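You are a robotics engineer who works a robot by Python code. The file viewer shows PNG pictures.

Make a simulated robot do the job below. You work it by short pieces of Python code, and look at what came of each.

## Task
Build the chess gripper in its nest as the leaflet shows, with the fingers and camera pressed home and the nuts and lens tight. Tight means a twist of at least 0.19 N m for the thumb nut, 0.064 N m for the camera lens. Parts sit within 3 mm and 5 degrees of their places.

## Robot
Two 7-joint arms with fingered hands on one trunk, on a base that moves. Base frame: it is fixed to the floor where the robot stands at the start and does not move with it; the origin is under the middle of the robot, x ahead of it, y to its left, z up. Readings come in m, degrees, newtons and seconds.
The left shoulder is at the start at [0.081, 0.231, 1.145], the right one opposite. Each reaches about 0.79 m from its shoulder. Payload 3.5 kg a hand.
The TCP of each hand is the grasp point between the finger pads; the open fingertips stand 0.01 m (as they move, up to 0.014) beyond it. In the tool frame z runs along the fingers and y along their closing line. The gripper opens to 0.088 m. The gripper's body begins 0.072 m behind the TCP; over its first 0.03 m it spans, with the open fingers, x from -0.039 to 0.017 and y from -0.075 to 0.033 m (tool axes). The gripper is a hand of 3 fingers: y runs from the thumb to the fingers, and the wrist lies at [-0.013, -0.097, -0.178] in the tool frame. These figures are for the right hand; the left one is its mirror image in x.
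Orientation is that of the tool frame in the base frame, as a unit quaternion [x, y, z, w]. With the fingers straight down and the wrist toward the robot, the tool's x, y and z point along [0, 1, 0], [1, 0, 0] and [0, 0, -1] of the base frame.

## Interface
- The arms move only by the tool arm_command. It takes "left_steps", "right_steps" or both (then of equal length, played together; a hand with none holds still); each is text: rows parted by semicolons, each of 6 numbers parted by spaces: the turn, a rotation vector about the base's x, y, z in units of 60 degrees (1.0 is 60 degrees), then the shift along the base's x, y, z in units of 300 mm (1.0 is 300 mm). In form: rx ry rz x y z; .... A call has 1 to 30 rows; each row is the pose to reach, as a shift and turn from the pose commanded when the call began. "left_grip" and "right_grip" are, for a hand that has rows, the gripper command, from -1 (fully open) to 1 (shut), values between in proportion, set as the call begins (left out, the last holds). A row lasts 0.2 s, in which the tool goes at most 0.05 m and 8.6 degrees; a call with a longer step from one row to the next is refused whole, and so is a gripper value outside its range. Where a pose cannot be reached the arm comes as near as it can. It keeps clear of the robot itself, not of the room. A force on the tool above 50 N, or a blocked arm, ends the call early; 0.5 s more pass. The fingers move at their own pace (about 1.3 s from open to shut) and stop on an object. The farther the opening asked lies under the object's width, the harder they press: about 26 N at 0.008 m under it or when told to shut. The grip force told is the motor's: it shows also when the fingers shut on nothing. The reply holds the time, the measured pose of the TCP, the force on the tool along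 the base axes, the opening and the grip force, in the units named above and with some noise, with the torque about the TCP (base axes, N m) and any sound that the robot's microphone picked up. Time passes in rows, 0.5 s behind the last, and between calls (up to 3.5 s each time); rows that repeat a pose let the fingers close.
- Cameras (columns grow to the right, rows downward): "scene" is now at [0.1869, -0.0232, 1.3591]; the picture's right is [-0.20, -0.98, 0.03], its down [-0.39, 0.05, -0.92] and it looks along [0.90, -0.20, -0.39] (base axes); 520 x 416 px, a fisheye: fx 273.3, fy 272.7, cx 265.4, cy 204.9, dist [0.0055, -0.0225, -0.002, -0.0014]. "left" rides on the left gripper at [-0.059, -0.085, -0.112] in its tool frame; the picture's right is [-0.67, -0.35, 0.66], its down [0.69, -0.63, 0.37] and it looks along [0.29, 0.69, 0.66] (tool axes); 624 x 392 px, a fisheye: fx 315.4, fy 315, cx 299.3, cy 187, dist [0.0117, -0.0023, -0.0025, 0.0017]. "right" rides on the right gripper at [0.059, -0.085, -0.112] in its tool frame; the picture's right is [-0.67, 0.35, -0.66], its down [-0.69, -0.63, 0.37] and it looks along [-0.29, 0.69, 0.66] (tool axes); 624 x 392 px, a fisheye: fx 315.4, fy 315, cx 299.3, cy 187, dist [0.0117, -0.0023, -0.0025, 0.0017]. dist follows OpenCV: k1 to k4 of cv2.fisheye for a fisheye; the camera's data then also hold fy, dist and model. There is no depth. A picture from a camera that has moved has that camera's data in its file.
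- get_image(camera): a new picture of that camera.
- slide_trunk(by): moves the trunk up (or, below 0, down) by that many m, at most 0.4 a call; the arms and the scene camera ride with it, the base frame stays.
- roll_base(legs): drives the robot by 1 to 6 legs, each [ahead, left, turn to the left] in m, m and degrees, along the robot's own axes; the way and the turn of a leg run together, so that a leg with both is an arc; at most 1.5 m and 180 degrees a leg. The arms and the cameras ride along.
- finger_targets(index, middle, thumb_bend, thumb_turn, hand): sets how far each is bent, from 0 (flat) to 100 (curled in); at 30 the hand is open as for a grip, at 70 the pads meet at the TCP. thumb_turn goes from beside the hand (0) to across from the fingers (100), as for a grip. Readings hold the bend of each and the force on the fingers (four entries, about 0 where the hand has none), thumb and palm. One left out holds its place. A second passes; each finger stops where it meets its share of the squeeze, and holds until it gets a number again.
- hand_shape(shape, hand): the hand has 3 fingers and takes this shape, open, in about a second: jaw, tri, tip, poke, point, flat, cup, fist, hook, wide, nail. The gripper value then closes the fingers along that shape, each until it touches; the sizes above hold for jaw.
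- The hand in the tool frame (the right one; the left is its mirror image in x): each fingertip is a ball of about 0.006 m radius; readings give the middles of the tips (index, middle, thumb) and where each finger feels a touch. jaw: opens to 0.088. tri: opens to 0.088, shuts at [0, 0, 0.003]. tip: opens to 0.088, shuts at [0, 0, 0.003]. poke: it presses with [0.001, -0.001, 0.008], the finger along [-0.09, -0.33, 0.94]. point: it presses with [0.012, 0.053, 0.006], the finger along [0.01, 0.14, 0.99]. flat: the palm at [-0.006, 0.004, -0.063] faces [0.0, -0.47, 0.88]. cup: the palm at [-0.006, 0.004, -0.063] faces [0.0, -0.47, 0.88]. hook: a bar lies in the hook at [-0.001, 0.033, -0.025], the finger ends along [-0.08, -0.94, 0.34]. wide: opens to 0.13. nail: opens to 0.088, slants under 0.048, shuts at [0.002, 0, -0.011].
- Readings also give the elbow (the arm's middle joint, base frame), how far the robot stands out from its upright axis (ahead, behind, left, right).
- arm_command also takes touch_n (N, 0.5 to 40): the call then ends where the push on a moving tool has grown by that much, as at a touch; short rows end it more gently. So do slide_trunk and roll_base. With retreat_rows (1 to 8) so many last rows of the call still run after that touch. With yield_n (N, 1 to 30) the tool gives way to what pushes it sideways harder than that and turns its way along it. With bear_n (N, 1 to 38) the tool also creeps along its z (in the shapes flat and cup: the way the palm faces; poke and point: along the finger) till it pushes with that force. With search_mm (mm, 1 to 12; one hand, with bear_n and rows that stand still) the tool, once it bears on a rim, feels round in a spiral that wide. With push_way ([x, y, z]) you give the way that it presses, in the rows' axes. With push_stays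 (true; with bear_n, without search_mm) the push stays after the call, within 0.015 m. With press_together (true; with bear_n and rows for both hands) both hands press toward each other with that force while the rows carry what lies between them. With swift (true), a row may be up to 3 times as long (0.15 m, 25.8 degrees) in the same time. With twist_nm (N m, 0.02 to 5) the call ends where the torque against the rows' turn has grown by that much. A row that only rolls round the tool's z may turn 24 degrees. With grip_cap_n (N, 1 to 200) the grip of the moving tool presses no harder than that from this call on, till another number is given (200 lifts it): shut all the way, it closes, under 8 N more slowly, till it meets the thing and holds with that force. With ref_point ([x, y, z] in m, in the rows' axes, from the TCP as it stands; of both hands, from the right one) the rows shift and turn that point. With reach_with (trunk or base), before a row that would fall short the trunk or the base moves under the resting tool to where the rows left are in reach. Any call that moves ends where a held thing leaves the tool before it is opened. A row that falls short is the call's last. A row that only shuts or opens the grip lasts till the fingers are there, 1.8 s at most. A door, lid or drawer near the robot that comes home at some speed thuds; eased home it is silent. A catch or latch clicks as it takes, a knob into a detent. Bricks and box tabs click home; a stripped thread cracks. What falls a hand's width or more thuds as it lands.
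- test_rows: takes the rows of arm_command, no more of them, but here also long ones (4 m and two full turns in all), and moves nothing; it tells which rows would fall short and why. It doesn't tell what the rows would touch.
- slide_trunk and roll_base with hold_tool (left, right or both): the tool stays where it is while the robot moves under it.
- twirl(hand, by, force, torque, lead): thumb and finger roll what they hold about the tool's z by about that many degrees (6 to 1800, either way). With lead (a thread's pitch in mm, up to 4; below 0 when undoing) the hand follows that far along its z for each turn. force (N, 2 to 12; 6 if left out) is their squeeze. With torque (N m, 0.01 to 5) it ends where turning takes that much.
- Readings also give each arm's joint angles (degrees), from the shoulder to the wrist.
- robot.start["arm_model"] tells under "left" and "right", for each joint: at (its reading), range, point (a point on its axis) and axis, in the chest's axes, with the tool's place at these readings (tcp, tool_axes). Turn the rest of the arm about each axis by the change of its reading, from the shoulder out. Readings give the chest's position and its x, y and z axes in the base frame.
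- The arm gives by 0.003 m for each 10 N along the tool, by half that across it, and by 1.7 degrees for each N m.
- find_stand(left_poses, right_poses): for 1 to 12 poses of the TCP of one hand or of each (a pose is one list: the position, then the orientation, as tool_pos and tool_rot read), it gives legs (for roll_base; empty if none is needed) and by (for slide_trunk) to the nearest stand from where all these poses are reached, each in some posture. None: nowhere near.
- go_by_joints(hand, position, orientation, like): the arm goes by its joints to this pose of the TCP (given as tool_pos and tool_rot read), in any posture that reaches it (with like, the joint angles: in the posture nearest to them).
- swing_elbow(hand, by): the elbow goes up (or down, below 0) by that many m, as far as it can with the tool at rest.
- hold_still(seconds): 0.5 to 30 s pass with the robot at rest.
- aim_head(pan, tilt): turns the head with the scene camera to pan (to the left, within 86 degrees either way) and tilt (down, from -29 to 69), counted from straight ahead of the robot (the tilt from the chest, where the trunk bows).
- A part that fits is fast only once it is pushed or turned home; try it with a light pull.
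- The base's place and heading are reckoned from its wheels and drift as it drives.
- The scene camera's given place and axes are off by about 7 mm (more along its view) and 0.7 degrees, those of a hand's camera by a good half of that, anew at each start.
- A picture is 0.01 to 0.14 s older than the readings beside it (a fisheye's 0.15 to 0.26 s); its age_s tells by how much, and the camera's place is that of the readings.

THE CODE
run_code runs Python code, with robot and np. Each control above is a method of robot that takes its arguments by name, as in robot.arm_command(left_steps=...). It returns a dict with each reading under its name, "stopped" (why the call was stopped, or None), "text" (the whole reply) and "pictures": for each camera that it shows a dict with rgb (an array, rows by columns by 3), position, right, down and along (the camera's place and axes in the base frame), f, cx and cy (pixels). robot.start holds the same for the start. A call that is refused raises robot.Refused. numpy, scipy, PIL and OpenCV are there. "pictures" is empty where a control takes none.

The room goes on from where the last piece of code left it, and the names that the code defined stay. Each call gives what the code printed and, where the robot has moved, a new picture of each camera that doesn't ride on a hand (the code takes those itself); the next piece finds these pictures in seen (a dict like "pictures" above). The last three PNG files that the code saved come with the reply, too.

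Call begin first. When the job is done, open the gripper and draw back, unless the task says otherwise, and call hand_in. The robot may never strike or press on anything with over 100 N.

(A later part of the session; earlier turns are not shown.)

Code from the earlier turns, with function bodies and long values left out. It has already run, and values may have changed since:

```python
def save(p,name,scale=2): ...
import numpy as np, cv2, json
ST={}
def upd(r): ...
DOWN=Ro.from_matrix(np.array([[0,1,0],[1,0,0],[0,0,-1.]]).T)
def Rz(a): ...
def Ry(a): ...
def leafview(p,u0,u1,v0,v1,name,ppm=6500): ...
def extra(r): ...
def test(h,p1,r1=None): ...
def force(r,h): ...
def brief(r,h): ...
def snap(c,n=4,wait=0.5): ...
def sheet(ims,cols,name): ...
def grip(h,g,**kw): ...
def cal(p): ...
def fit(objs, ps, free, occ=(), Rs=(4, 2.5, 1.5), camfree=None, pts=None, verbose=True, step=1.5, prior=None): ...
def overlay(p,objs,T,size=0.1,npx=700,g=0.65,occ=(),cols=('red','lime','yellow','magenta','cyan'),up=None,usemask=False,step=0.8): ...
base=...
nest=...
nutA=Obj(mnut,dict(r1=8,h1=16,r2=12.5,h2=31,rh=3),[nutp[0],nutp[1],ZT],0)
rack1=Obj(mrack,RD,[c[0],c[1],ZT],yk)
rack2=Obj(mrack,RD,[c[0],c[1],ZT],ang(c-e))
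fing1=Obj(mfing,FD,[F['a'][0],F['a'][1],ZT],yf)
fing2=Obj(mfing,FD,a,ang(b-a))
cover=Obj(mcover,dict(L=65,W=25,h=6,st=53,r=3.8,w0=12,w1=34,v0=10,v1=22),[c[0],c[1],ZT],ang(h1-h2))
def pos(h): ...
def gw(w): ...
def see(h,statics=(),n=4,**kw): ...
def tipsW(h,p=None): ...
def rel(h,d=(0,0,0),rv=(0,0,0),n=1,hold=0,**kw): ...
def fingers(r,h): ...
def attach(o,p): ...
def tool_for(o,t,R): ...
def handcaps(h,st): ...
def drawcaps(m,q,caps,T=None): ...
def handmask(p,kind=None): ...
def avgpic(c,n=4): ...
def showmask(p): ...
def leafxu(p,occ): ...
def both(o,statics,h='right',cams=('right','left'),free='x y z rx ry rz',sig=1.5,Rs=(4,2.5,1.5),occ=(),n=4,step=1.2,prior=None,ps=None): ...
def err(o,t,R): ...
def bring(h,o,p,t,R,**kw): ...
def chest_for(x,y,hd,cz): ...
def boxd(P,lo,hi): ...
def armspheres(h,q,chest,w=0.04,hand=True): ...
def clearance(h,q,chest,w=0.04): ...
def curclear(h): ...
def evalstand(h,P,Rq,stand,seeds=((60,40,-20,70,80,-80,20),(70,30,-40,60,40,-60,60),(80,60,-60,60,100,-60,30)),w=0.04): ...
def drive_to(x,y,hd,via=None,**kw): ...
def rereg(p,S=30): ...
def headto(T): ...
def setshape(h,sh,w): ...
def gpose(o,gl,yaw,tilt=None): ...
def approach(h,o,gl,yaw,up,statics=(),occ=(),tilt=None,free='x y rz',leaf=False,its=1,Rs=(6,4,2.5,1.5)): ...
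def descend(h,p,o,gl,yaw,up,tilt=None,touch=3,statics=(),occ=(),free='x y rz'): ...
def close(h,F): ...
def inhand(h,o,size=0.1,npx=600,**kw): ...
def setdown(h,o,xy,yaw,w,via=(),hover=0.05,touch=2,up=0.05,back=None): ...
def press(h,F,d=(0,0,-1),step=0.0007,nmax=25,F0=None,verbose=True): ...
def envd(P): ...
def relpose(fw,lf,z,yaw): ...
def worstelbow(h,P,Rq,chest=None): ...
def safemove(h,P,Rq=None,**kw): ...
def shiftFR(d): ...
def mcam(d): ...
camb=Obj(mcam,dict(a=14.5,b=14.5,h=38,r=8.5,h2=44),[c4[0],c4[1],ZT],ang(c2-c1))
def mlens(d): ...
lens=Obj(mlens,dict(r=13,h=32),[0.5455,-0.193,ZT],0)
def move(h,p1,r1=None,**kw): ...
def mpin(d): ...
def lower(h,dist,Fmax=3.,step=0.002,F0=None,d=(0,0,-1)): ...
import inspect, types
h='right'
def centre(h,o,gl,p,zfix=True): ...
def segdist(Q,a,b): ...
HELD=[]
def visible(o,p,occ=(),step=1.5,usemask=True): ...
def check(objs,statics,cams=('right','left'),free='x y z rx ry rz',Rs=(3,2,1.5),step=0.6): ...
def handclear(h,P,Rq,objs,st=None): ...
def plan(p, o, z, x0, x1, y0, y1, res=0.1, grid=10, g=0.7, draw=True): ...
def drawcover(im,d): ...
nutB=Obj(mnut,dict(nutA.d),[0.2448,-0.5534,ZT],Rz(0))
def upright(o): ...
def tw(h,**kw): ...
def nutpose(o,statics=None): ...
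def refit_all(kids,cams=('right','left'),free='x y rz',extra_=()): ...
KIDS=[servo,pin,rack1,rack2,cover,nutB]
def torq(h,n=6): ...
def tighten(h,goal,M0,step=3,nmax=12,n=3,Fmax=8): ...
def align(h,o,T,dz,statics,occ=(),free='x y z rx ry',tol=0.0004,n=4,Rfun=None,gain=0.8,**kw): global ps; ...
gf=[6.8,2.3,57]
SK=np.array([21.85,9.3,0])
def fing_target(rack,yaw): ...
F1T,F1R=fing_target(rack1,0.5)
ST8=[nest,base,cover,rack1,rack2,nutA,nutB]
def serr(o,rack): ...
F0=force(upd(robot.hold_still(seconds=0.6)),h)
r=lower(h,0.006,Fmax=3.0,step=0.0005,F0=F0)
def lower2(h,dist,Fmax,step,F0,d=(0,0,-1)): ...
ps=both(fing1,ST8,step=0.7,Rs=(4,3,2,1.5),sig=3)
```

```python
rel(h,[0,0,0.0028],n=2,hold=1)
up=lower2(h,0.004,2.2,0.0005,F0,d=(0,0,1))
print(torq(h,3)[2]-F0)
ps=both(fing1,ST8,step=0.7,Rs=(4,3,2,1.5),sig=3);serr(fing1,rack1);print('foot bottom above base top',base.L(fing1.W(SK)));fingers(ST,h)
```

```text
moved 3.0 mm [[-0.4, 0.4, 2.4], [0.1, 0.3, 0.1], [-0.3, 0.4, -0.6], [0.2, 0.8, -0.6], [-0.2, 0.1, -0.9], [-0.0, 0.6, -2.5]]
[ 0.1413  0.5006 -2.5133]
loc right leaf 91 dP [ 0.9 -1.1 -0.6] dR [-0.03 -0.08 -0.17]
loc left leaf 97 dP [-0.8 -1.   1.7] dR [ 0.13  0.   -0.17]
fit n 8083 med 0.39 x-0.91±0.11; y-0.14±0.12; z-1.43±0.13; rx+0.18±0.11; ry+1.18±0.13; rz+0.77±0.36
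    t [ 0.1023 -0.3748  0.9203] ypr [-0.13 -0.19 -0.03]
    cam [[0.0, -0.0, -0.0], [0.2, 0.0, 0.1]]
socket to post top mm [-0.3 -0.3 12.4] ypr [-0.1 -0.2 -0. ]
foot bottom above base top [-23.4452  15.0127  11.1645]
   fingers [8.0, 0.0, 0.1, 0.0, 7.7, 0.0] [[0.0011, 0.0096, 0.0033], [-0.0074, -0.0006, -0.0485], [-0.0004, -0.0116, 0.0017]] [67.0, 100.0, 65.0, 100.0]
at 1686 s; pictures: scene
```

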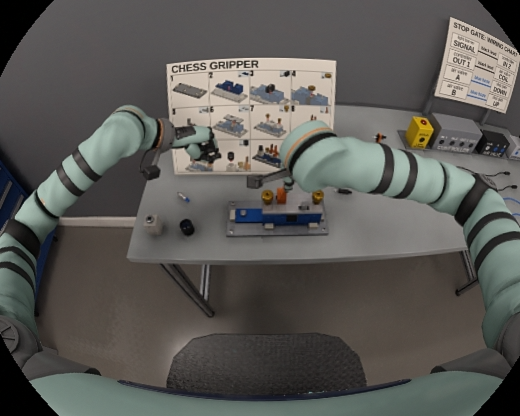

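```python
dn=lower2(h,0.005,4,0.0007,F0)
rel(h,[0,0,0.0012],n=1,hold=1)
r=grip(h,gw(0.03),grip_cap_n=200);brief(r,h);HELD[:]=[]
r=rel(h,[0,0,0.05],n=10,touch_n=4);brief(r,h)
ps=check([fing1],ST8);serr(fing1,rack1);print(base.L(fing1.W(SK)))
sheet([overlay(p,[fing1,nutA,cover],F1T+[0.012,0.009,0.015],size=0.12,npx=700,step=0.6,usemask=True,occ=[rack1,rack2,nutB,base]) for p in ps],2,'a.png')
G,Rg=gpose(fing2,gf,180);print(G,test(h,G,Rg))
move(h,[0.12,-0.50,1.04],Rz(3)*DOWN,step=0.02,astep=4,quiet=True)
move(h,[0.22,-0.64,1.0],Rg,step=0.02,astep=4,quiet=True)
print(test(h,G,Rg),worstelbow(h,G,Rg))
```

```text
moved 5.0 mm [[0.0, 0.4, -0.7], [-0.6, 0.8, 0.1], [-0.3, 0.6, 0.6], [-0.6, 1.1, 1.1], [-0.7, 0.0, 2.1], [-1.3, 0.7, 3.6], [-0.7, 1.5, 3.5], [-1.2, 1.5, 5.8]]
r t 1694.5 pos [ 0.1085 -0.3717  0.9784] ypr [ 0.6 -1.2  2.6] F [-0.2  0.1  0.3] M [-0.02 -0.   -0.01] w 0.0288 ff 0.0 q [64, 37, -59, 118, 73, -117, 122] stop None
    > stops so far: 1
r t 1697.0 pos [ 0.1089 -0.3735  1.027 ] ypr [ 0.6 -1.2  2.6] F [0.4 0.2 0.1] M [ 0.04 -0.05  0.01] w 0.0283 ff 0.1 q [70, 38, -56, 120, 84, -122, 125] stop None
    > stops so far: 1
loc right leaf 106 dP [ 1.1 -0.8 -1.2] dR [-0.11 -0.01 -0.21]
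loc left leaf 97 dP [-0.8 -1.1  1.8] dR [ 0.14  0.01 -0.17]
fit n 10035 med 0.37 x+0.07±0.11; y-0.14±0.11; z-1.24±0.13; rx+0.05±0.10; ry+0.25±0.12; rz-0.39±0.32
    t [ 0.1024 -0.375   0.9191] ypr [-0.52  0.06  0.02]
    cam [[0.1, -0.1, 0.1], [0.1, -0.1, 0.1]]
socket to post top mm [-0.4  0.  13.8] ypr [-0.5  0.1  0. ]
[-23.159   15.1443   9.8345]
[ 0.3389 -0.6566  0.9109] every row is in reach
every row is in reach (np.float64(0.5408696501878995), np.float64(0.5769903582979904))
at 1703 s; pictures: scene, a.png
```

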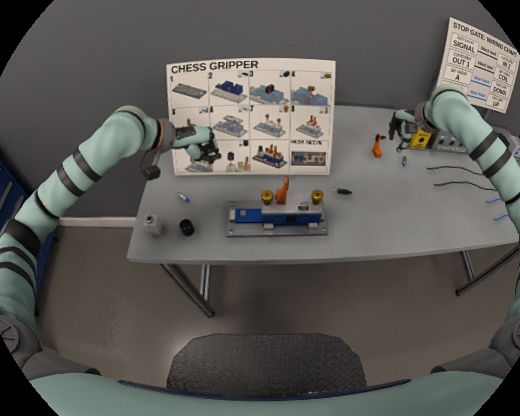

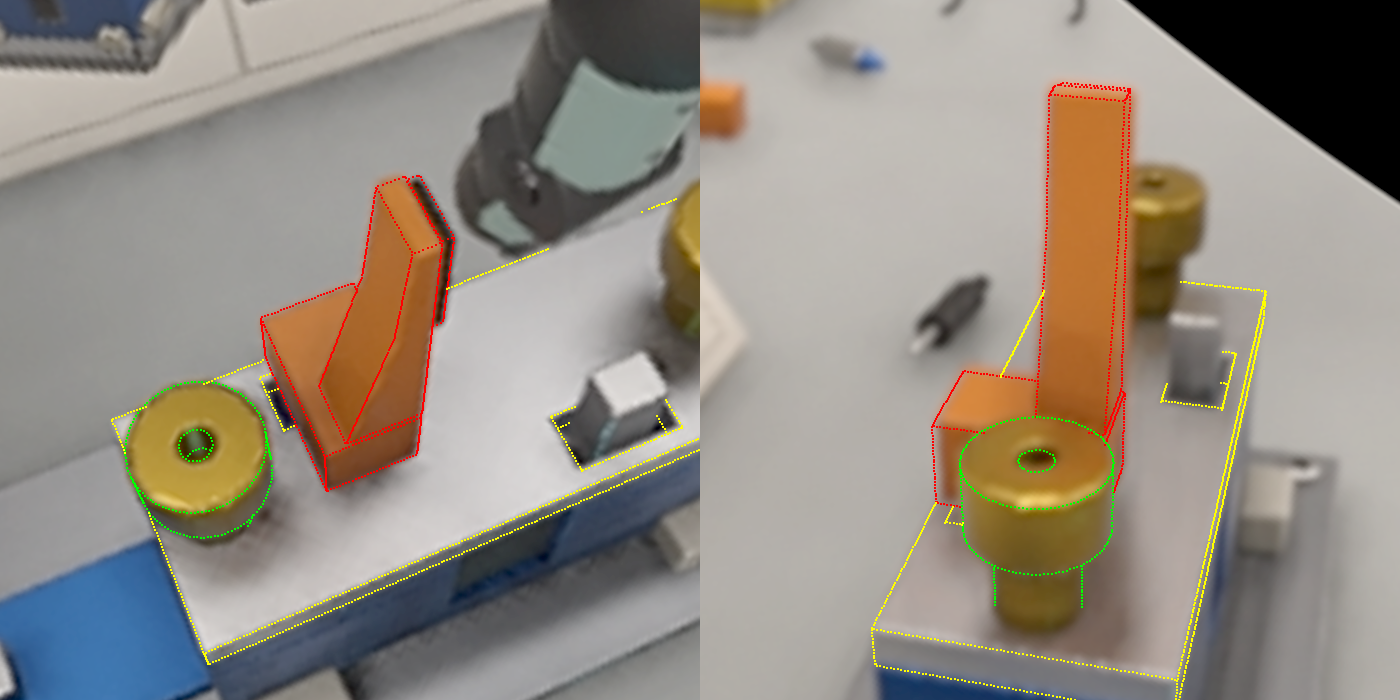

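```python
if fing1 not in KIDS: KIDS.append(fing1)
move(h,[0.32,-0.655,0.975],Rg,step=0.02,astep=4,quiet=True)
p=approach(h,fing2,gf,180,0.035);brief(ST,h) if 'stopped' in ST else None
print('tips in part frame',np.round(fing2.L(tipsW(h,p)),1).tolist())
sheet([overlay(p,[fing2],fing2.W([12,8,38]),size=0.11,npx=800,step=0.6,usemask=True)],1,'a.png')
```

```text
fit n 495 med 0.19 x+1.17±0.09; y-1.32±0.07; rz+0.13±0.31
    t [ 0.3465 -0.6548  0.8504] ypr [-172.22    0.      0.  ]
r t 1706.0 pos [ 0.3398 -0.6555  0.9462] ypr [ 7.7 -0.1  0.2] F [ 0.2  0.1 -0.3] M [0.   0.   0.03] w 0.0283 ff 0.1 q [60, 43, -34, 52, 75, -67, 23] stop None
Traceback (most recent call last):
  File "code184", line 4, in <module>
    p=approach(h,fing2,gf,180,0.035);brief(ST,h) if 'stopped' in ST else None
                                     ~~~~~^^^^^^
  File "code17", line 41, in brief
    for l in extra(r): print('    >',l)
             ~~~~~^^^
  File "code11", line 6, in extra
    for l in r['text'].split('\n'):
             ~^^^^^^^^
KeyError: 'text'
at 1706 s; pictures: scene
```

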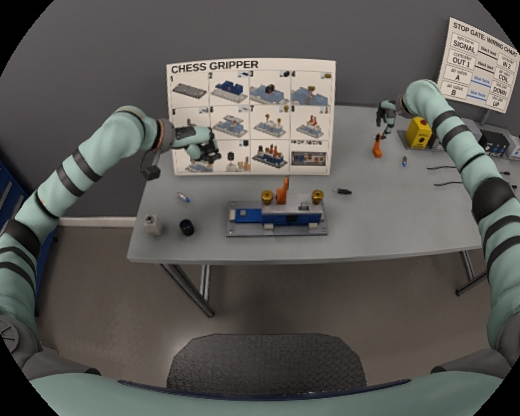

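```python
p=descend(h,p,fing2,gf,180,0.025,touch=4)
centre(h,fing2,gf,p)
p=cal(snap(h));fit(fing2,[p],'x y rz',Rs=(4,3,2,1.5),step=0.6);T_=fing2.L(tipsW(h,p));print('tips in part frame',np.round(T_,1).tolist())
if abs((T_[0,1]+T_[2,1])/2-gf[1])>0.7 or abs((T_[0,0]+T_[2,0])/2-gf[0])>1.2:
    centre(h,fing2,gf,p);p=cal(snap(h));fit(fing2,[p],'x y rz',Rs=(4,3,2,1.5),step=0.6);print('tips in part frame',np.round(fing2.L(tipsW(h,p)),1).tolist())
sheet([overlay(p,[fing2],fing2.W([12,8,38]),size=0.11,npx=800,step=0.6,usemask=True)],1,'a.png')
```

```text
fit n 482 med 0.18 x-1.17±0.09; y+0.09±0.07; rz-0.08±0.29
    t [ 0.3453 -0.6547  0.8504] ypr [-172.3    0.     0. ]
r t 1709.6 pos [ 0.3381 -0.6577  0.9091] ypr [ 7.7 -0.1  0.2] F [-0.1  0.1  0. ] M [0.01 0.01 0.  ] w 0.0283 ff 0.2 q [59, 40, -34, 48, 73, -62, 18] stop None
    > stops so far: 1
fit n 397 med 0.23 x+0.64±0.09; y+0.55±0.08; rz-0.24±0.30
    t [ 0.3459 -0.6541  0.8504] ypr [-172.54    0.      0.  ]
tips in part frame [[-14.3, 2.0, 56.2], [10.5, 9.2, 100.5], [27.7, 2.8, 58.2]]
centre by mm [-0.1  0.1 -0.2]
fit n 534 med 0.22 x-0.10±0.08; y+0.02±0.07; rz-0.04±0.27
    t [ 0.3458 -0.6541  0.8504] ypr [-172.58    0.      0.  ]
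tips in part frame [[-14.4, 2.0, 56.2], [10.4, 9.2, 100.5], [27.6, 2.8, 58.2]]
at 1711 s; pictures: scene, a.png
```

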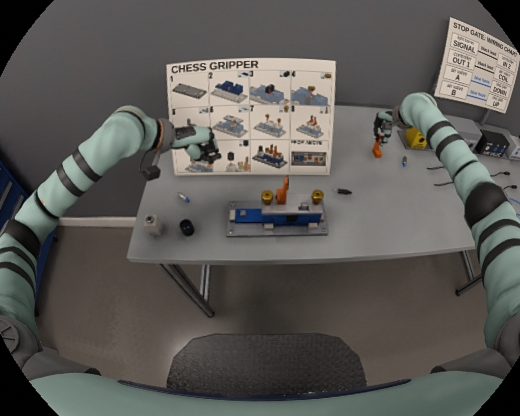

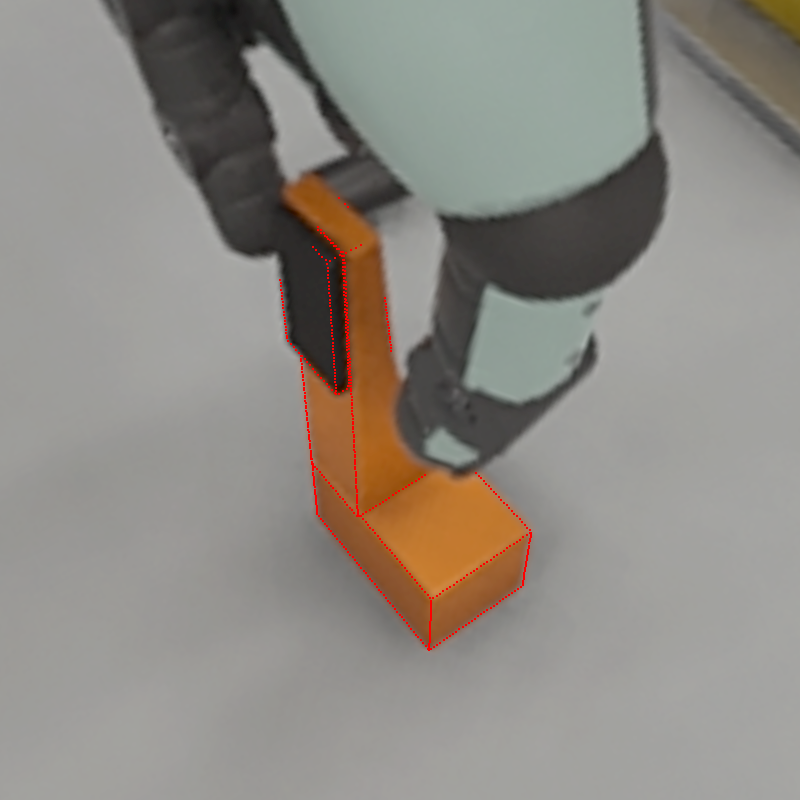

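```python
attach(fing2,p)
grip(h,gw(0.018));r=close(h,10);HELD[:]=[('right',fing2)]
r=rel(h,[0,0,0.006],n=3,hold=2);brief(r,h);fingers(r,h)
p=inhand(h,fing2);upd(robot.hold_still(seconds=2));r0=fing2.rel;p=inhand(h,fing2)
print('tips in part frame',np.round(fing2.L(tipsW(h,p)),1).tolist())
assert ST['right_finger forces'][0]>5 and np.linalg.norm(fing2.rel[0]-r0[0])<0.001
F2T,F2R=fing_target(rack2,180.5)
t,R=tool_for(fing2,F2T,F2R);print(t,test(h,t,R))
P0=pos(h).copy()
move(h,[P0[0]-0.02,P0[1],0.98],None,step=0.012,quiet=True)
move(h,[0.15,-0.56,1.035],R,step=0.018,astep=3,quiet=True)
move(h,[t[0],t[1]-0.002,1.035],R,step=0.015,astep=3,quiet=True)
r=move(h,t+[0,0,0.012],R,step=0.008,touch_n=4);fingers(r,h)
ST9=ST8+[fing1]
ps=both(fing2,ST9,step=0.7,Rs=(6,4,3,2,1.5),sig=3);serr(fing2,rack2)
sheet([overlay(p,[fing2,rack2,fing1,cover],F2T+[-0.012,-0.009,0.03],size=0.12,npx=900,step=0.6,usemask=True,occ=[nutA,nutB,base]) for p in ps],2,'a.png')
```

```text
r t 1713.0 pos [ 0.338  -0.6579  0.9091] ypr [ 7.7 -0.1  0.2] F [ 0.1 -0.1  0.1] M [-0.02 -0.    0.01] w 0.0124 ff 9.3 q [59, 40, -34, 48, 73, -62, 18] stop None
    > right_touch: [[-0.0001, 0.0064, 0.0033], -, [-0.0002, -0.0067, 0.0019]]
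    > stops so far: 1
   fingers [8.5, 0.0, 0.0, 0.0, 8.4, 0.0] [[-0.0004, 0.0114, 0.0026], [-0.0067, -0.0013, -0.0451], [0.0002, -0.0108, 0.0017]] [65.0, 97.0, 64.0, 100.0]
r t 1714.1 pos [ 0.3375 -0.6583  0.9151] ypr [ 7.7 -0.1  0.1] F [-0.2  0.3 -0.2] M [-0.02 -0.04  0.01] w 0.0114 ff 10.2 q [59, 41, -34, 48, 73, -63, 19] stop None
    > right_touch: [[0.0003, 0.0066, 0.0035], -, [0.0009, -0.007, 0.0013]]
    > stops so far: 1
   fingers [8.0, 0.1, 0.1, 0.1, 8.0, 0.0] [[-0.0003, 0.0098, 0.0032], [-0.0075, -0.0016, -0.0486], [0.0015, -0.0107, 0.0013]] [66.0, 100.0, 65.0, 100.0]
fit n 430 med 0.21 x-1.19±0.27; y+1.34±0.18; z-0.00±0.64; rx+0.96±0.12; ry+0.98±0.35; rz+0.18±0.35
    t [ 0.3446 -0.6541  0.8561] ypr [-172.36   -0.96   -1.12]
   moved in hand mm [ 1.5 -1.   0. ] deg [ 0.8  1.1 -0.2]
fit n 429 med 0.2 x-0.03±0.27; y+0.01±0.17; z-0.04±0.64; rx+0.02±0.12; ry+0.08±0.35; rz+0.06±0.35
    t [ 0.3445 -0.6541  0.856 ] ypr [-172.31   -1.04   -1.14]
   moved in hand mm [ 0. -0.  0.] deg [ 0.1  0.  -0.1]
tips in part frame [[-2.7, 2.8, 56.9], [9.6, 9.0, 108.6], [17.8, 0.9, 58.4]]
[ 0.1091 -0.4063  0.9927] every row is in reach
r t 1726.1 pos [ 0.1085 -0.408   1.0063] ypr [ 0.7 -1.  -1.4] F [ 0.1 -0.8 -0.1] M [-0.03  0.01  0.  ] w 0.0114 ff 10.8 q [65, 42, -56, 122, 81, -123, 122] stop None
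    > right_touch: [[-0.0008, 0.0073, 0.0025], -, [0.0015, -0.0073, 0.002]]
    > stops so far: 1
   err mm [-0.6 -1.7  1.6] deg 0.41
   fingers [8.0, 0.0, 0.0, 0.0, 8.0, 0.0] [[-0.0003, 0.0098, 0.0032], [-0.0075, -0.0016, -0.0486], [0.0015, -0.0107, 0.0013]] [66.0, 100.0, 65.0, 100.0]
loc right leaf 101 dP [ 0.  -1.6 -1.1] dR [ 0.02 -0.06 -0.2 ]
loc left leaf 97 dP [-0.8 -1.   1.7] dR [ 0.14 -0.02 -0.15]
fit n 8867 med 0.37 x-0.83±0.12; y+1.39±0.12; z+1.23±0.16; rx+0.84±0.10; ry+0.31±0.20; rz+0.15±0.31
    t [ 0.1148 -0.4053  0.9474] ypr [-179.24   -0.17   -0.67]
    cam [[0.1, -0.1, 0.1], [-0.0, -0.1, -0.1]]
socket to post top mm [  1.4   1.6 -14.6] ypr [-179.2   -0.2   -0.7]
at 1727 s; pictures: scene, a.png
```

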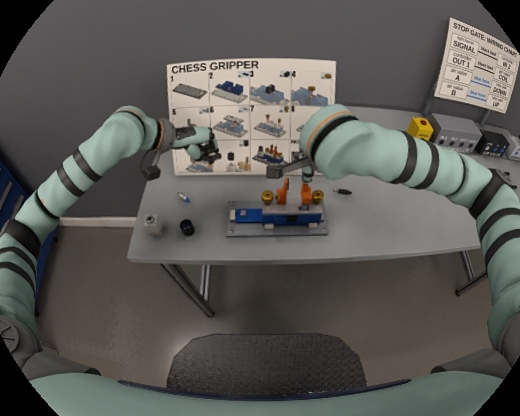

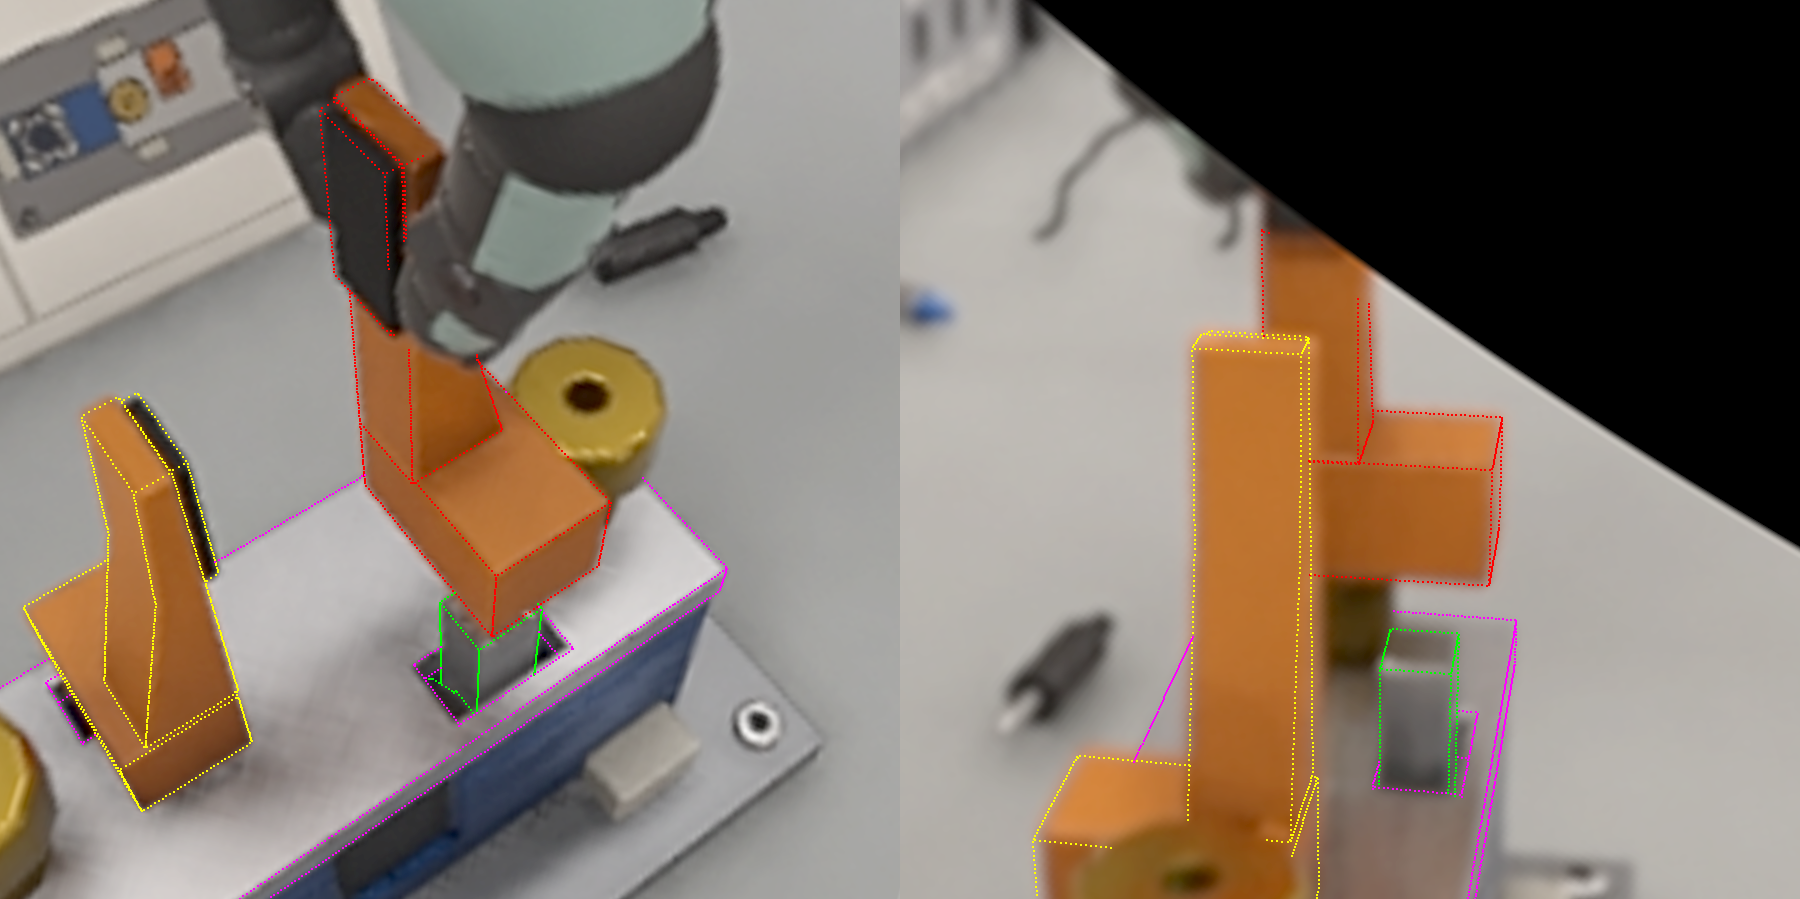

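```python
align(h,fing2,F2T,0.0028,ST9,free='x y z rx ry rz',Rfun=lambda:F2R,sig=3,tol=0.0005);serr(fing2,rack2)
F0=force(upd(robot.hold_still(seconds=0.8)),h)
dn=lower2(h,0.021,3.0,0.0008,F0);fingers(ST,h)
ps=both(fing2,ST9,step=0.7,Rs=(4,3,2,1.5),sig=3);serr(fing2,rack2)
sheet([overlay(p,[fing2,rack2,fing1,cover],F2T+[-0.012,-0.009,0.015],size=0.11,npx=800,step=0.6,usemask=True,occ=[nutA,nutB,base]) for p in ps],2,'a.png')
```

```text
loc right leaf 97 dP [ 0.6 -1.  -0.6] dR [ 0.07 -0.09 -0.21]
loc left leaf 97 dP [-0.9 -1.   1.7] dR [ 0.14 -0.02 -0.16]
fit n 8799 med 0.37 x+0.01±0.12; y+0.11±0.13; z+0.29±0.18; rx-0.05±0.10; ry-0.43±0.20; rz+0.11±0.31
    t [ 0.1159 -0.4035  0.9363] ypr [-179.64    0.3    -0.04]
    cam [[0.0, -0.1, 0.0], [0.1, -0.1, 0.0]]
to target mm [ 0.3 -0.3 -3.5] deg [-0.04  0.3   0.14]
socket to post top mm [ 0.3 -0.3 -3.4] ypr [-179.6    0.3   -0. ]
moved 4.7 mm [[-0.1, 0.2, 0.6], [0.2, -0.3, 0.4], [0.3, 0.2, 0.4], [0.5, 0.3, -0.1], [0.5, 0.0, 1.7], [0.8, 0.6, 4.2]]
   fingers [9.3, 0.0, 0.0, 0.0, 9.0, 0.0] [[0.0014, 0.0106, 0.003], [-0.0075, -0.0016, -0.0486], [-0.0005, -0.0103, 0.0022]] [65.0, 100.0, 66.0, 100.0]
loc right leaf 97 dP [ 0.4 -0.6 -1. ] dR [-0.04 -0.09 -0.1 ]
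loc left leaf 97 dP [-0.7 -1.   1.7] dR [ 0.13 -0.01 -0.17]
fit n 8712 med 0.37 x-2.50±0.13; y+0.16±0.12; z+0.18±0.17; rx+0.24±0.10; ry+3.84±0.20; rz+0.45±0.30
    t [ 0.1136 -0.4039  0.9328] ypr [-179.19   -3.55   -0.3 ]
    cam [[0.0, -0.1, 0.0], [0.1, -0.1, 0.1]]
socket to post top mm [ 2.5  0.2 -1.3] ypr [-179.2   -3.6   -0.3]
at 1734 s; pictures: scene, a.png
```

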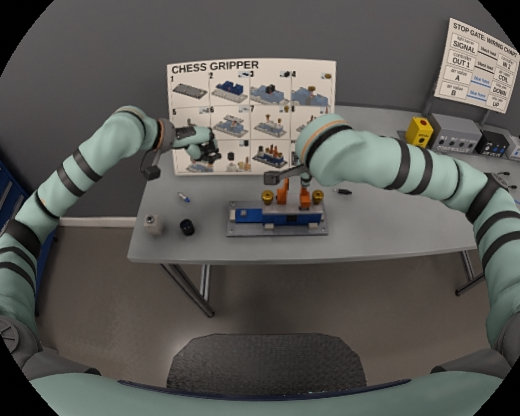

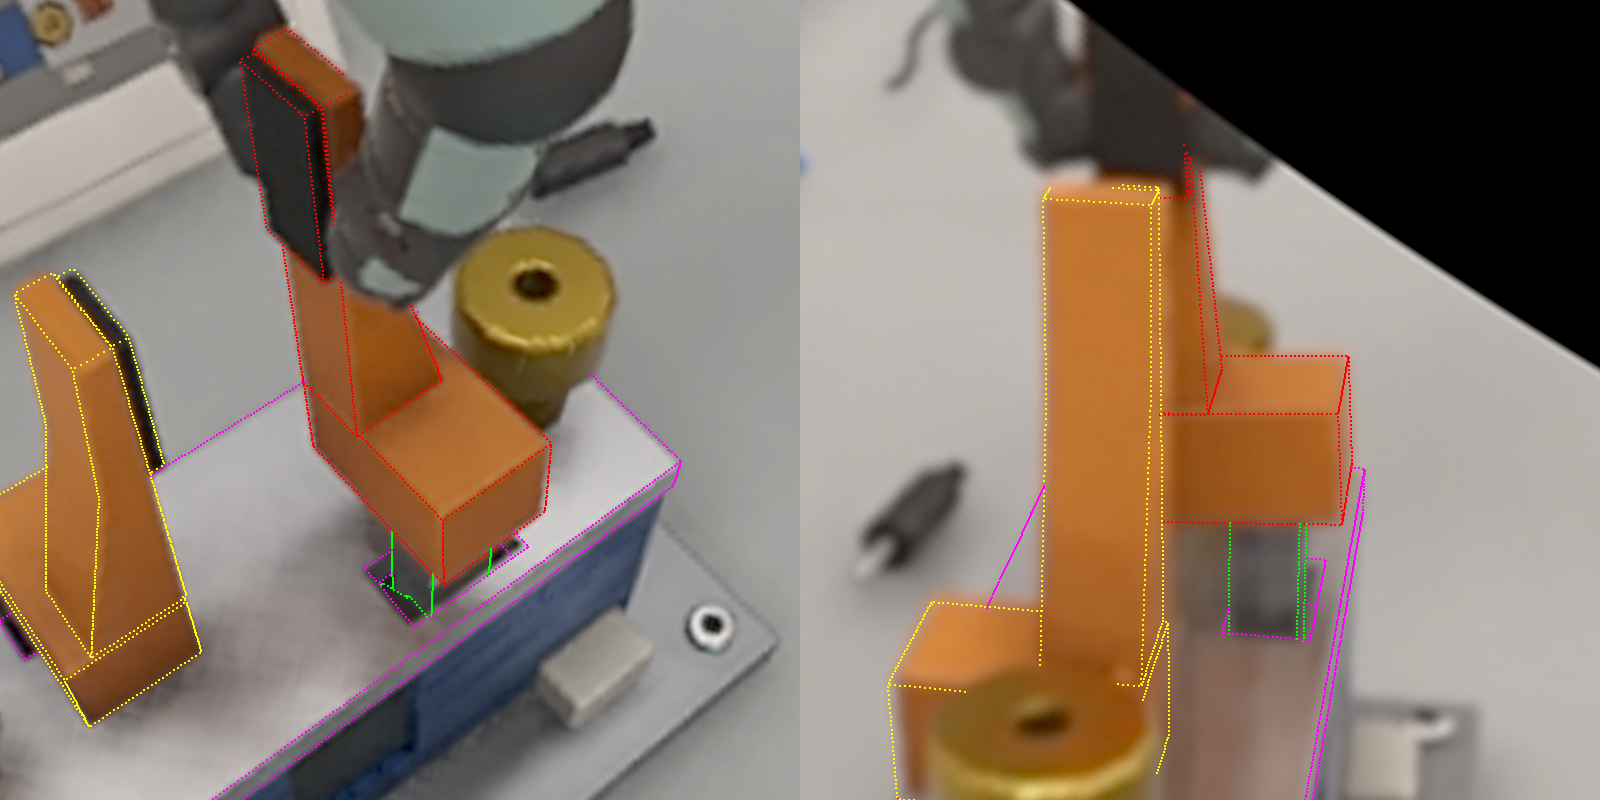

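```python
rel(h,[0,0,0.005],n=3,hold=1)
ps=both(fing2,ST9,step=0.7,Rs=(6,4,3,2,1.5),sig=3);serr(fing2,rack2)
align(h,fing2,F2T,0.0022,ST9,free='x y z rx ry rz',Rfun=lambda:F2R,sig=3,tol=0.0005);serr(fing2,rack2);fingers(ST,h)
dn=lower2(h,0.006,1.6,0.001,F0);fingers(ST,h)
ps=both(fing2,ST9,step=0.7,Rs=(4,3,2,1.5),sig=3);serr(fing2,rack2)
sheet([overlay(p,[fing2,rack2,fing1,cover],F2T+[-0.012,-0.009,0.015],size=0.11,npx=800,step=0.6,usemask=True,occ=[nutA,nutB,base]) for p in ps],2,'a.png')
```

```text
loc right leaf 95 dP [-0.1 -0.2 -0.5] dR [ 0.1  -0.05 -0.17]
loc left leaf 97 dP [-0.9 -1.   1.7] dR [ 0.14 -0.02 -0.16]
fit n 8808 med 0.37 x+1.84±0.12; y-0.40±0.12; z-0.49±0.16; rx-0.32±0.10; ry-2.26±0.19; rz+1.23±0.29
    t [ 0.1153 -0.4041  0.9354] ypr [-177.99   -1.29    0.1 ]
    cam [[-0.0, -0.1, -0.0], [0.1, -0.1, 0.0]]
socket to post top mm [ 0.6  0.9 -3.1] ypr [-178.    -1.3    0.1]
loc right leaf 99 dP [ 0.4 -0.3 -1.4] dR [ 0.08 -0.05 -0.22]
loc left leaf 96 dP [-0.8 -0.9  1.6] dR [ 0.13 -0.01 -0.16]
fit n 8616 med 0.37 x-0.04±0.12; y+0.73±0.13; z+0.25±0.16; rx+0.53±0.10; ry+0.14±0.20; rz-1.79±0.30
    t [ 0.1163 -0.4027  0.9356] ypr [178.76  -0.21  -0.33]
    cam [[0.0, -0.1, 0.0], [0.0, -0.1, -0.0]]
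to target mm [-0.1 -1.1 -2.8] deg [-0.33 -0.21  1.74]
loc right leaf 95 dP [ 0.4 -1.1 -0.6] dR [ 0.08 -0.08 -0.25]
loc left leaf 97 dP [-0.8 -0.9  1.7] dR [ 0.13 -0.02 -0.16]
fit n 8731 med 0.37 x-0.03±0.12; y+0.01±0.13; z-0.01±0.17; rx+0.03±0.10; ry-0.02±0.20; rz-0.07±0.31
    t [ 0.1163 -0.4043  0.9346] ypr [-179.5     0.18    0.19]
    cam [[0.0, -0.1, 0.0], [0.1, -0.1, -0.0]]
to target mm [-0.1  0.5 -1.8] deg [0.19 0.18 0.  ]
loc right leaf 97 dP [ 0.3 -1.1 -0.6] dR [ 0.08 -0.09 -0.25]
loc left leaf 97 dP [-0.8 -1.   1.7] dR [ 0.13 -0.02 -0.16]
fit n 8708 med 0.35 x+0.06±0.12; y+0.00±0.13; z-0.04±0.17; rx+0.04±0.10; ry+0.07±0.21; rz-0.02±0.31
    t [ 0.1165 -0.4038  0.935 ] ypr [-179.52    0.12    0.16]
    cam [[0.0, -0.1, 0.0], [0.0, -0.1, 0.0]]
to target mm [-0.3  0.  -2.2] deg [0.16 0.12 0.02]
socket to post top mm [-0.3  0.  -2.1] ypr [-179.5    0.1    0.2]
   fingers [8.1, 0.0, 0.0, 0.1, 8.1, 0.0] [[0.0014, 0.0106, 0.003], [-0.0075, -0.0016, -0.0486], [0.0008, -0.01, 0.0021]] [65.0, 100.0, 65.0, 100.0]
moved 6.0 mm [[0.6, 0.4, -0.0], [0.3, 0.2, 0.0], [0.3, -0.4, 0.4], [0.1, -0.4, 0.2], [-0.0, -0.2, 0.1], [0.1, 0.0, -0.4]]
   fingers [8.0, 0.0, 0.1, 0.0, 8.1, 0.1] [[0.0014, 0.0106, 0.003], [-0.0075, -0.0016, -0.0486], [0.0008, -0.01, 0.0021]] [65.0, 100.0, 65.0, 100.0]
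loc right leaf 95 dP [ 1.1 -1.4 -1. ] dR [ 0.07  0.01 -0.21]
loc left leaf 97 dP [-0.8 -0.9  1.7] dR [ 0.13 -0.01 -0.16]
fit n 8593 med 0.37 x-0.03±0.13; y-0.02±0.13; z-0.11±0.19; rx+0.03±0.10; ry+0.11±0.22; rz-0.08±0.31
    t [ 0.1164 -0.4044  0.9283] ypr [-179.6     0.01    0.15]
    cam [[0.0, -0.1, 0.0], [0.1, -0.1, 0.0]]
socket to post top mm [-0.2  0.5  4.5] ypr [-179.6    0.     0.2]
at 1744 s; pictures: scene, a.png
```

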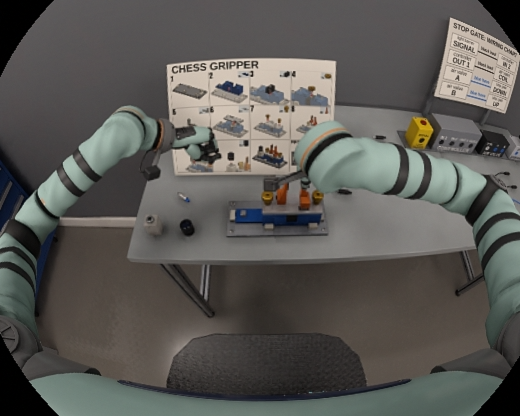

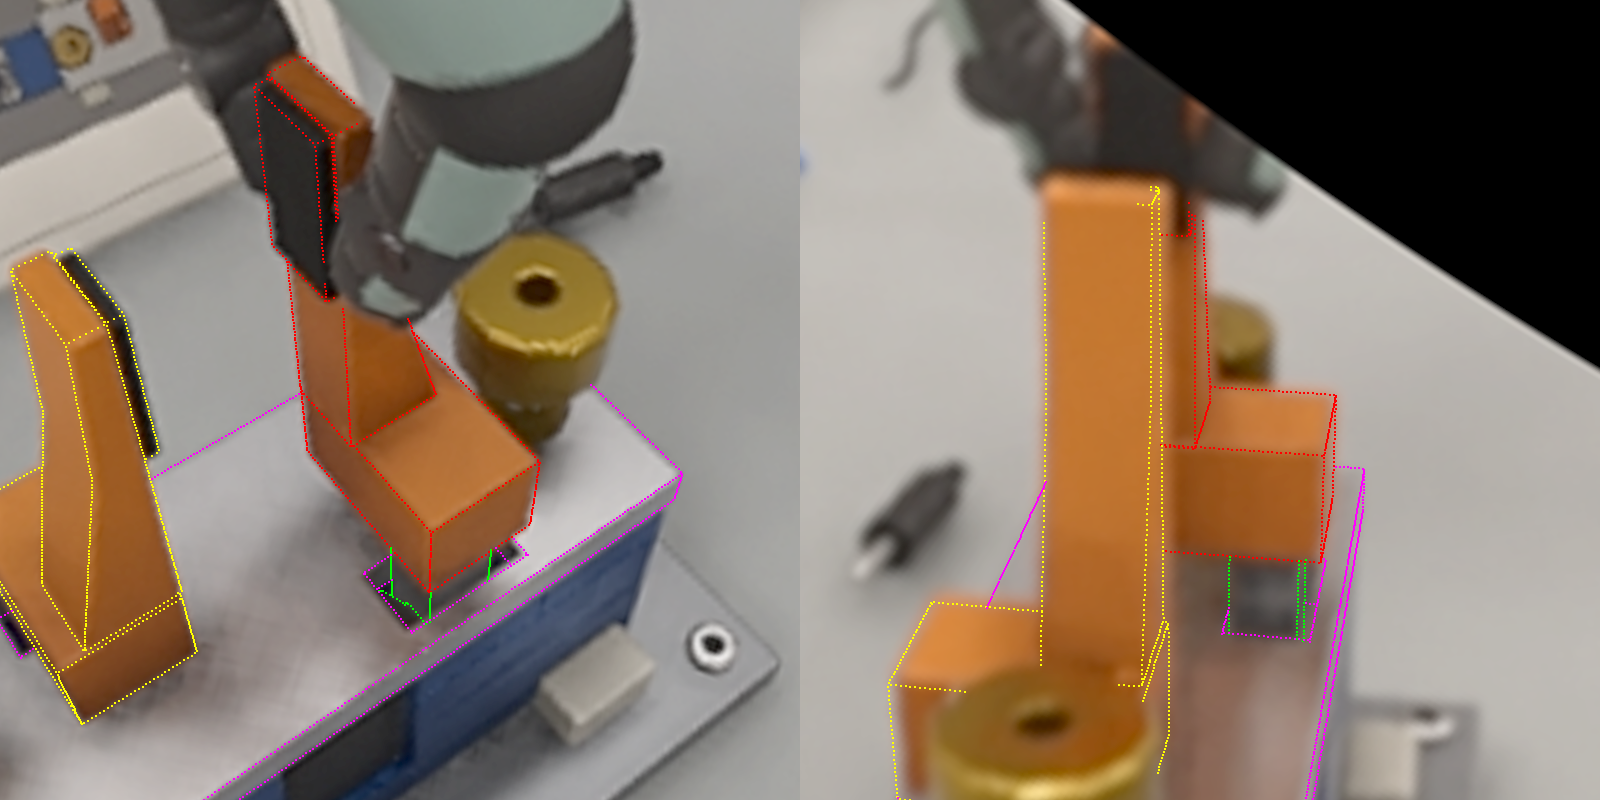

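```python
dn=lower2(h,0.015,6.5,0.0007,F0);fingers(ST,h)
ps=both(fing2,ST9,step=0.7,Rs=(4,3,2,1.5),sig=3);serr(fing2,rack2);print(base.L(fing2.W(SK)))
```

```text
moved 13.0 mm [[0.4, 0.1, 0.2], [0.1, -0.1, -0.5], [-0.1, -0.2, -0.0], [0.3, 0.1, 0.4], [0.3, 0.1, -0.1], [0.4, 0.2, 0.1], [0.0, 0.0, 0.3], [0.3, 0.3, 0.3], [0.1, 0.3, 0.2], [-0.2, 0.1, -0.2], [0.3, -0.1, 0.4], [0.4, -0.1, 0.0], [0.1, 0.5, 0.3], [0.5, -0.2, 1.0], [0.3, 0.6, 1.0], [0.8, 0.4, 3.9, 'heard: snap'], [0.9, 0.3, 4.3], [0.9, 0.8, 6.2], [1.3, -0.3, 7.0]]
   fingers [9.9, 0.0, 0.1, 0.0, 9.2, 0.0] [[0.0, 0.0113, 0.0029], [-0.0075, -0.0016, -0.0486], [0.0007, -0.0102, 0.0022]] [65.0, 100.0, 65.0, 100.0]
loc right leaf 91 dP [ 0.9 -1.   0.3] dR [-0.11 -0.1  -0.2 ]
loc left leaf 97 dP [-0.8 -1.   1.7] dR [ 0.13 -0.01 -0.16]
fit n 8532 med 0.36 x-0.41±0.13; y-0.47±0.13; z+1.16±0.14; rx-0.29±0.10; ry+0.06±0.18; rz-0.52±0.31
    t [ 0.1162 -0.4045  0.9196] ypr [179.85   0.09   0.43]
    cam [[0.0, -0.1, 0.0], [0.1, -0.1, 0.1]]
socket to post top mm [ 0.2  0.4 13.1] ypr [179.8   0.1   0.4]
[ 24.6313 -14.9412  10.4532]
at 1758 s; pictures: scene
```

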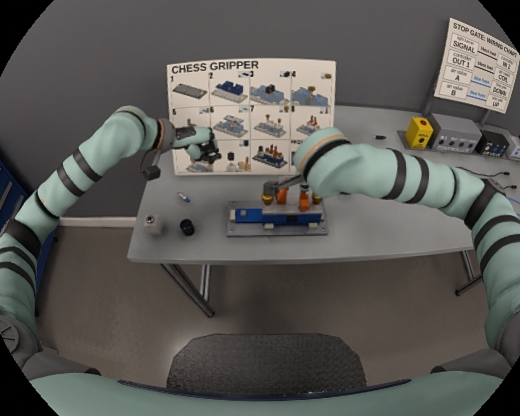

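```python
rel(h,[0,0,0.0028],n=2,hold=1)
up=lower2(h,0.004,2.0,0.0005,F0,d=(0,0,1))
print(torq(h,3)[2]-F0)
ps=both(fing2,ST9,step=0.7,Rs=(4,3,2,1.5),sig=3);serr(fing2,rack2)
dn=lower2(h,0.005,4,0.0007,F0)
rel(h,[0,0,0.0012],n=1,hold=1)
r=grip(h,gw(0.03),grip_cap_n=200);brief(r,h);HELD[:]=[]
r=rel(h,[0,0,0.05],n=10,touch_n=4);brief(r,h)
if fing2 not in KIDS: KIDS.append(fing2)
ps=refit_all(KIDS)
ps=check([fing1,fing2],ST8);print(base.L(fing1.W(SK)),base.L(fing2.W(SK)))
sheet([overlay(p,[fing1,fing2,cover],base.W([0,0,35]),size=0.15,npx=800,step=0.6,usemask=True,occ=[rack1,rack2,nutA,nutB,base]) for p in ps],2,'a.png')
```

```text
moved 3.5 mm [[0.4, 0.1, 0.7], [-0.1, 0.1, -0.2], [0.1, 0.0, -0.0], [0.1, -0.3, -0.5], [-0.1, 0.2, -0.4], [-0.4, 0.2, -0.7], [-0.4, -0.4, -2.7]]
[-0.5737  0.0568 -2.9833]
loc right leaf 92 dP [ 0.9 -1.  -1.7] dR [ 0.01 -0.14 -0.19]
loc left leaf 97 dP [-0.8 -1.   1.7] dR [ 0.13 -0.01 -0.16]
fit n 8465 med 0.37 x+0.42±0.13; y-0.44±0.13; z-1.67±0.17; rx-0.44±0.11; ry-0.71±0.20; rz+0.57±0.31
    t [ 0.1163 -0.4045  0.9202] ypr [-179.58    0.67    0.91]
    cam [[0.0, -0.0, 0.0], [0.1, -0.1, -0.0]]
socket to post top mm [-0.1  0.7 12.7] ypr [-179.6    0.7    0.9]
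moved 5.0 mm [[0.5, 0.0, -1.8], [0.5, -0.4, -0.7], [0.4, -0.3, -1.0], [0.4, 0.3, 1.1], [0.8, -0.1, 1.1], [0.7, 0.6, 3.7], [0.8, 0.0, 4.0], [0.7, 0.4, 4.2]]
r t 1773.3 pos [ 0.1093 -0.406   0.977 ] ypr [ 0.6 -2.7 -2.4] F [0.2 0.3 0.8] M [0.04 0.01 0.02] w 0.0308 ff 0.1 q [62, 40, -59, 121, 73, -121, 121] stop None
    > stops so far: 1
r t 1775.7 pos [ 0.1094 -0.4046  1.028 ] ypr [ 0.6 -2.7 -2.4] F [-0.8  0.3  0.1] M [0.04 0.01 0.01] w 0.0312 ff 0.1 q [69, 42, -57, 123, 85, -126, 125] stop None
    > stops so far: 1
loc right leaf 111 dP [-0.9  0.  -0.5] dR [-0.06 -0.11 -0.2 ]
loc left leaf 97 dP [-1.  -1.   1.5] dR [ 0.14 -0.08 -0.16]
fit n 4242 med 0.36 x-0.12±0.07; y-0.03±0.08; rz-0.08±0.04
    t [ 0.1091 -0.3891  0.9092] ypr [-90.   0.   0.]
    cam [[0.1, -0.1, -0.2], [0.2, 0.0, 0.0]]
base in nest [ 0.93  0.29 48.65] [-0.35  0.    0.  ]
loc right leaf 111 dP [-0.6 -0.2 -0.5] dR [-0.02 -0.09 -0.13]
loc left leaf 97 dP [-0.8 -1.   1.8] dR [ 0.14  0.02 -0.17]
fit n 10548 med 0.37 x-0.53±0.11; y+0.42±0.11; z+0.94±0.11; rx-0.01±0.09; ry-0.69±0.12; rz-0.09±0.26; x-0.25±0.13; y+0.70±0.12; z-0.50±0.13; rx+0.96±0.09; ry+0.32±0.15; rz-0.14±0.29
    t [ 0.1017 -0.3746  0.92  ] ypr [-0.68 -0.63  0.01]
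    t [ 0.1159 -0.4039  0.9197] ypr [-179.81    0.35   -0.05]
    cam [[0.0, -0.1, -0.1], [0.2, -0.0, 0.1]]
[-23.5459  14.6226  11.0391] [ 24.1718 -14.9764  10.4013]
at 1778 s; pictures: scene, a.png
```

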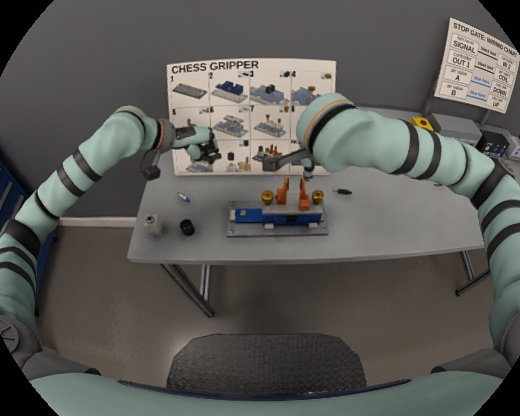

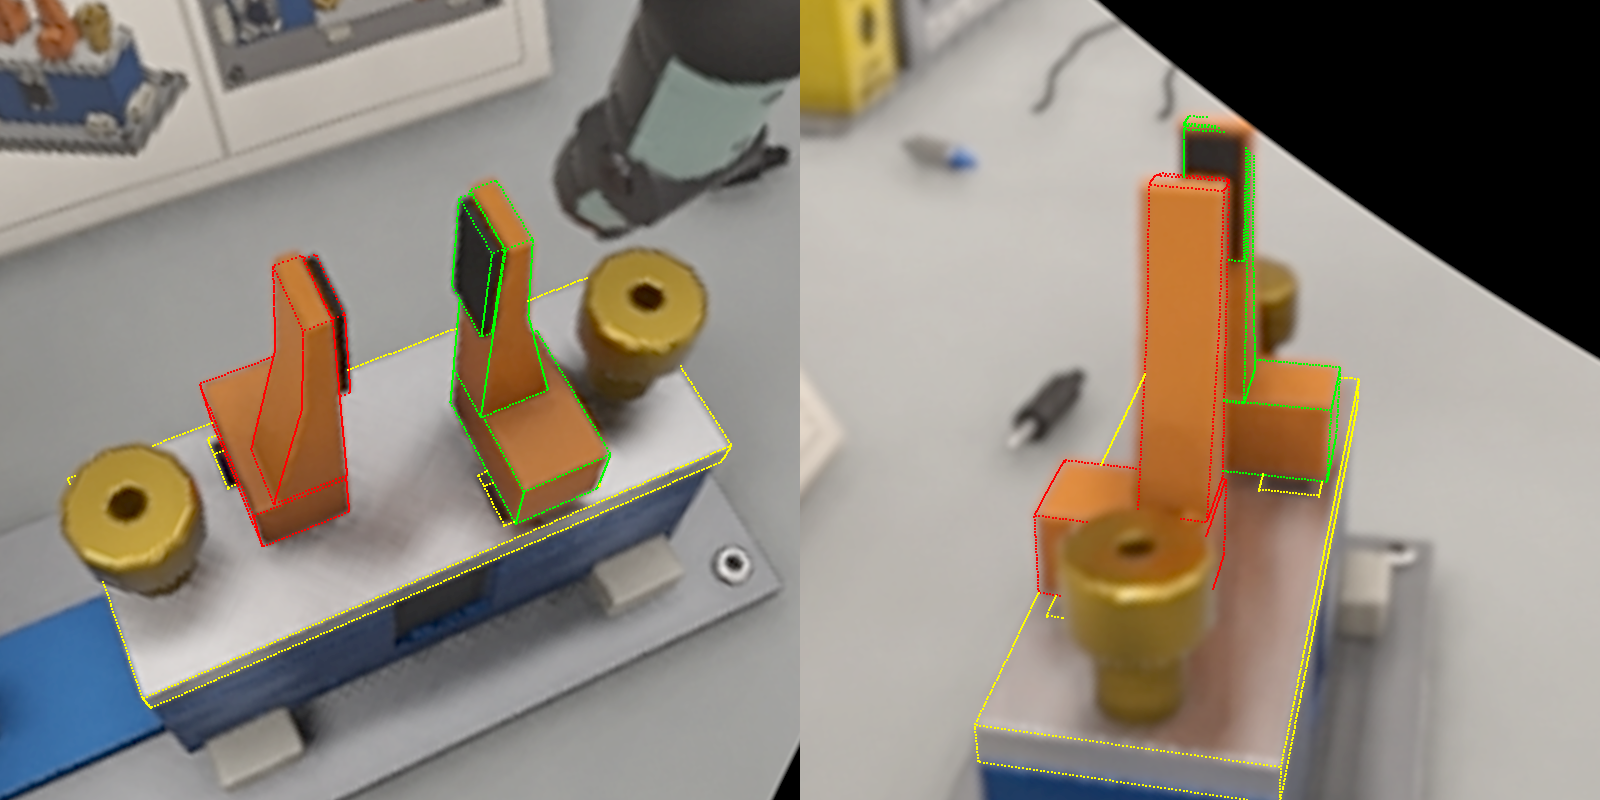

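```python
move(h,[0.08,-0.41,1.05],Rz(15)*DOWN,step=0.015,astep=4,quiet=True)
move('left',[0.10,-0.12,1.04],Rz(-50)*Ry(-15)*DOWN,step=0.02,astep=4,quiet=True)
move('left',[0.0,0.03,1.04],Rz(-30)*Ry(-15)*DOWN,step=0.02,astep=4,quiet=True)
r=drive_to(-0.345,-0.225,0)
p=cal(snap('right',6));rereg(p,S=30)
p=see('right',[nest,base],occ=KIDS);print(pos('right'),pos('left'),curclear('left'))
save(p,'b.png',2)
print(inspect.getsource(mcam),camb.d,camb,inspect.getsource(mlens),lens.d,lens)
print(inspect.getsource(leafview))
```

```text
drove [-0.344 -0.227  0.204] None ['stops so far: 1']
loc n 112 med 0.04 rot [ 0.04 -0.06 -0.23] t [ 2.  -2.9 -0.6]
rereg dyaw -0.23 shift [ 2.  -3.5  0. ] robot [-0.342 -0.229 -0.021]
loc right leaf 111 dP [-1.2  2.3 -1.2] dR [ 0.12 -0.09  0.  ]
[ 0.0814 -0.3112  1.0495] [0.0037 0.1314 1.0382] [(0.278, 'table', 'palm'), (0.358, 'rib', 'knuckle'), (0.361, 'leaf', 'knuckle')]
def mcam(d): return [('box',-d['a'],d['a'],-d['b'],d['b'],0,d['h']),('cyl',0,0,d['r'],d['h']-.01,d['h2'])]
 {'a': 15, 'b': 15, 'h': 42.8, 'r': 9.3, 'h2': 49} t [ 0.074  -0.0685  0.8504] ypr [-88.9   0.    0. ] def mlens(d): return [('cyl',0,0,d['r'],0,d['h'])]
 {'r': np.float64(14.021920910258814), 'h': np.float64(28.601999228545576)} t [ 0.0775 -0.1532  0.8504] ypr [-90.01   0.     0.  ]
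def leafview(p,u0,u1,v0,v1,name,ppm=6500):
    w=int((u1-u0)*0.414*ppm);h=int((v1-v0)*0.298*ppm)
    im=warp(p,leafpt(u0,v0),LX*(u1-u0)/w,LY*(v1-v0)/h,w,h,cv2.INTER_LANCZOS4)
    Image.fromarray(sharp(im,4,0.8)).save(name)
at 1786 s; pictures: scene, b.png
```

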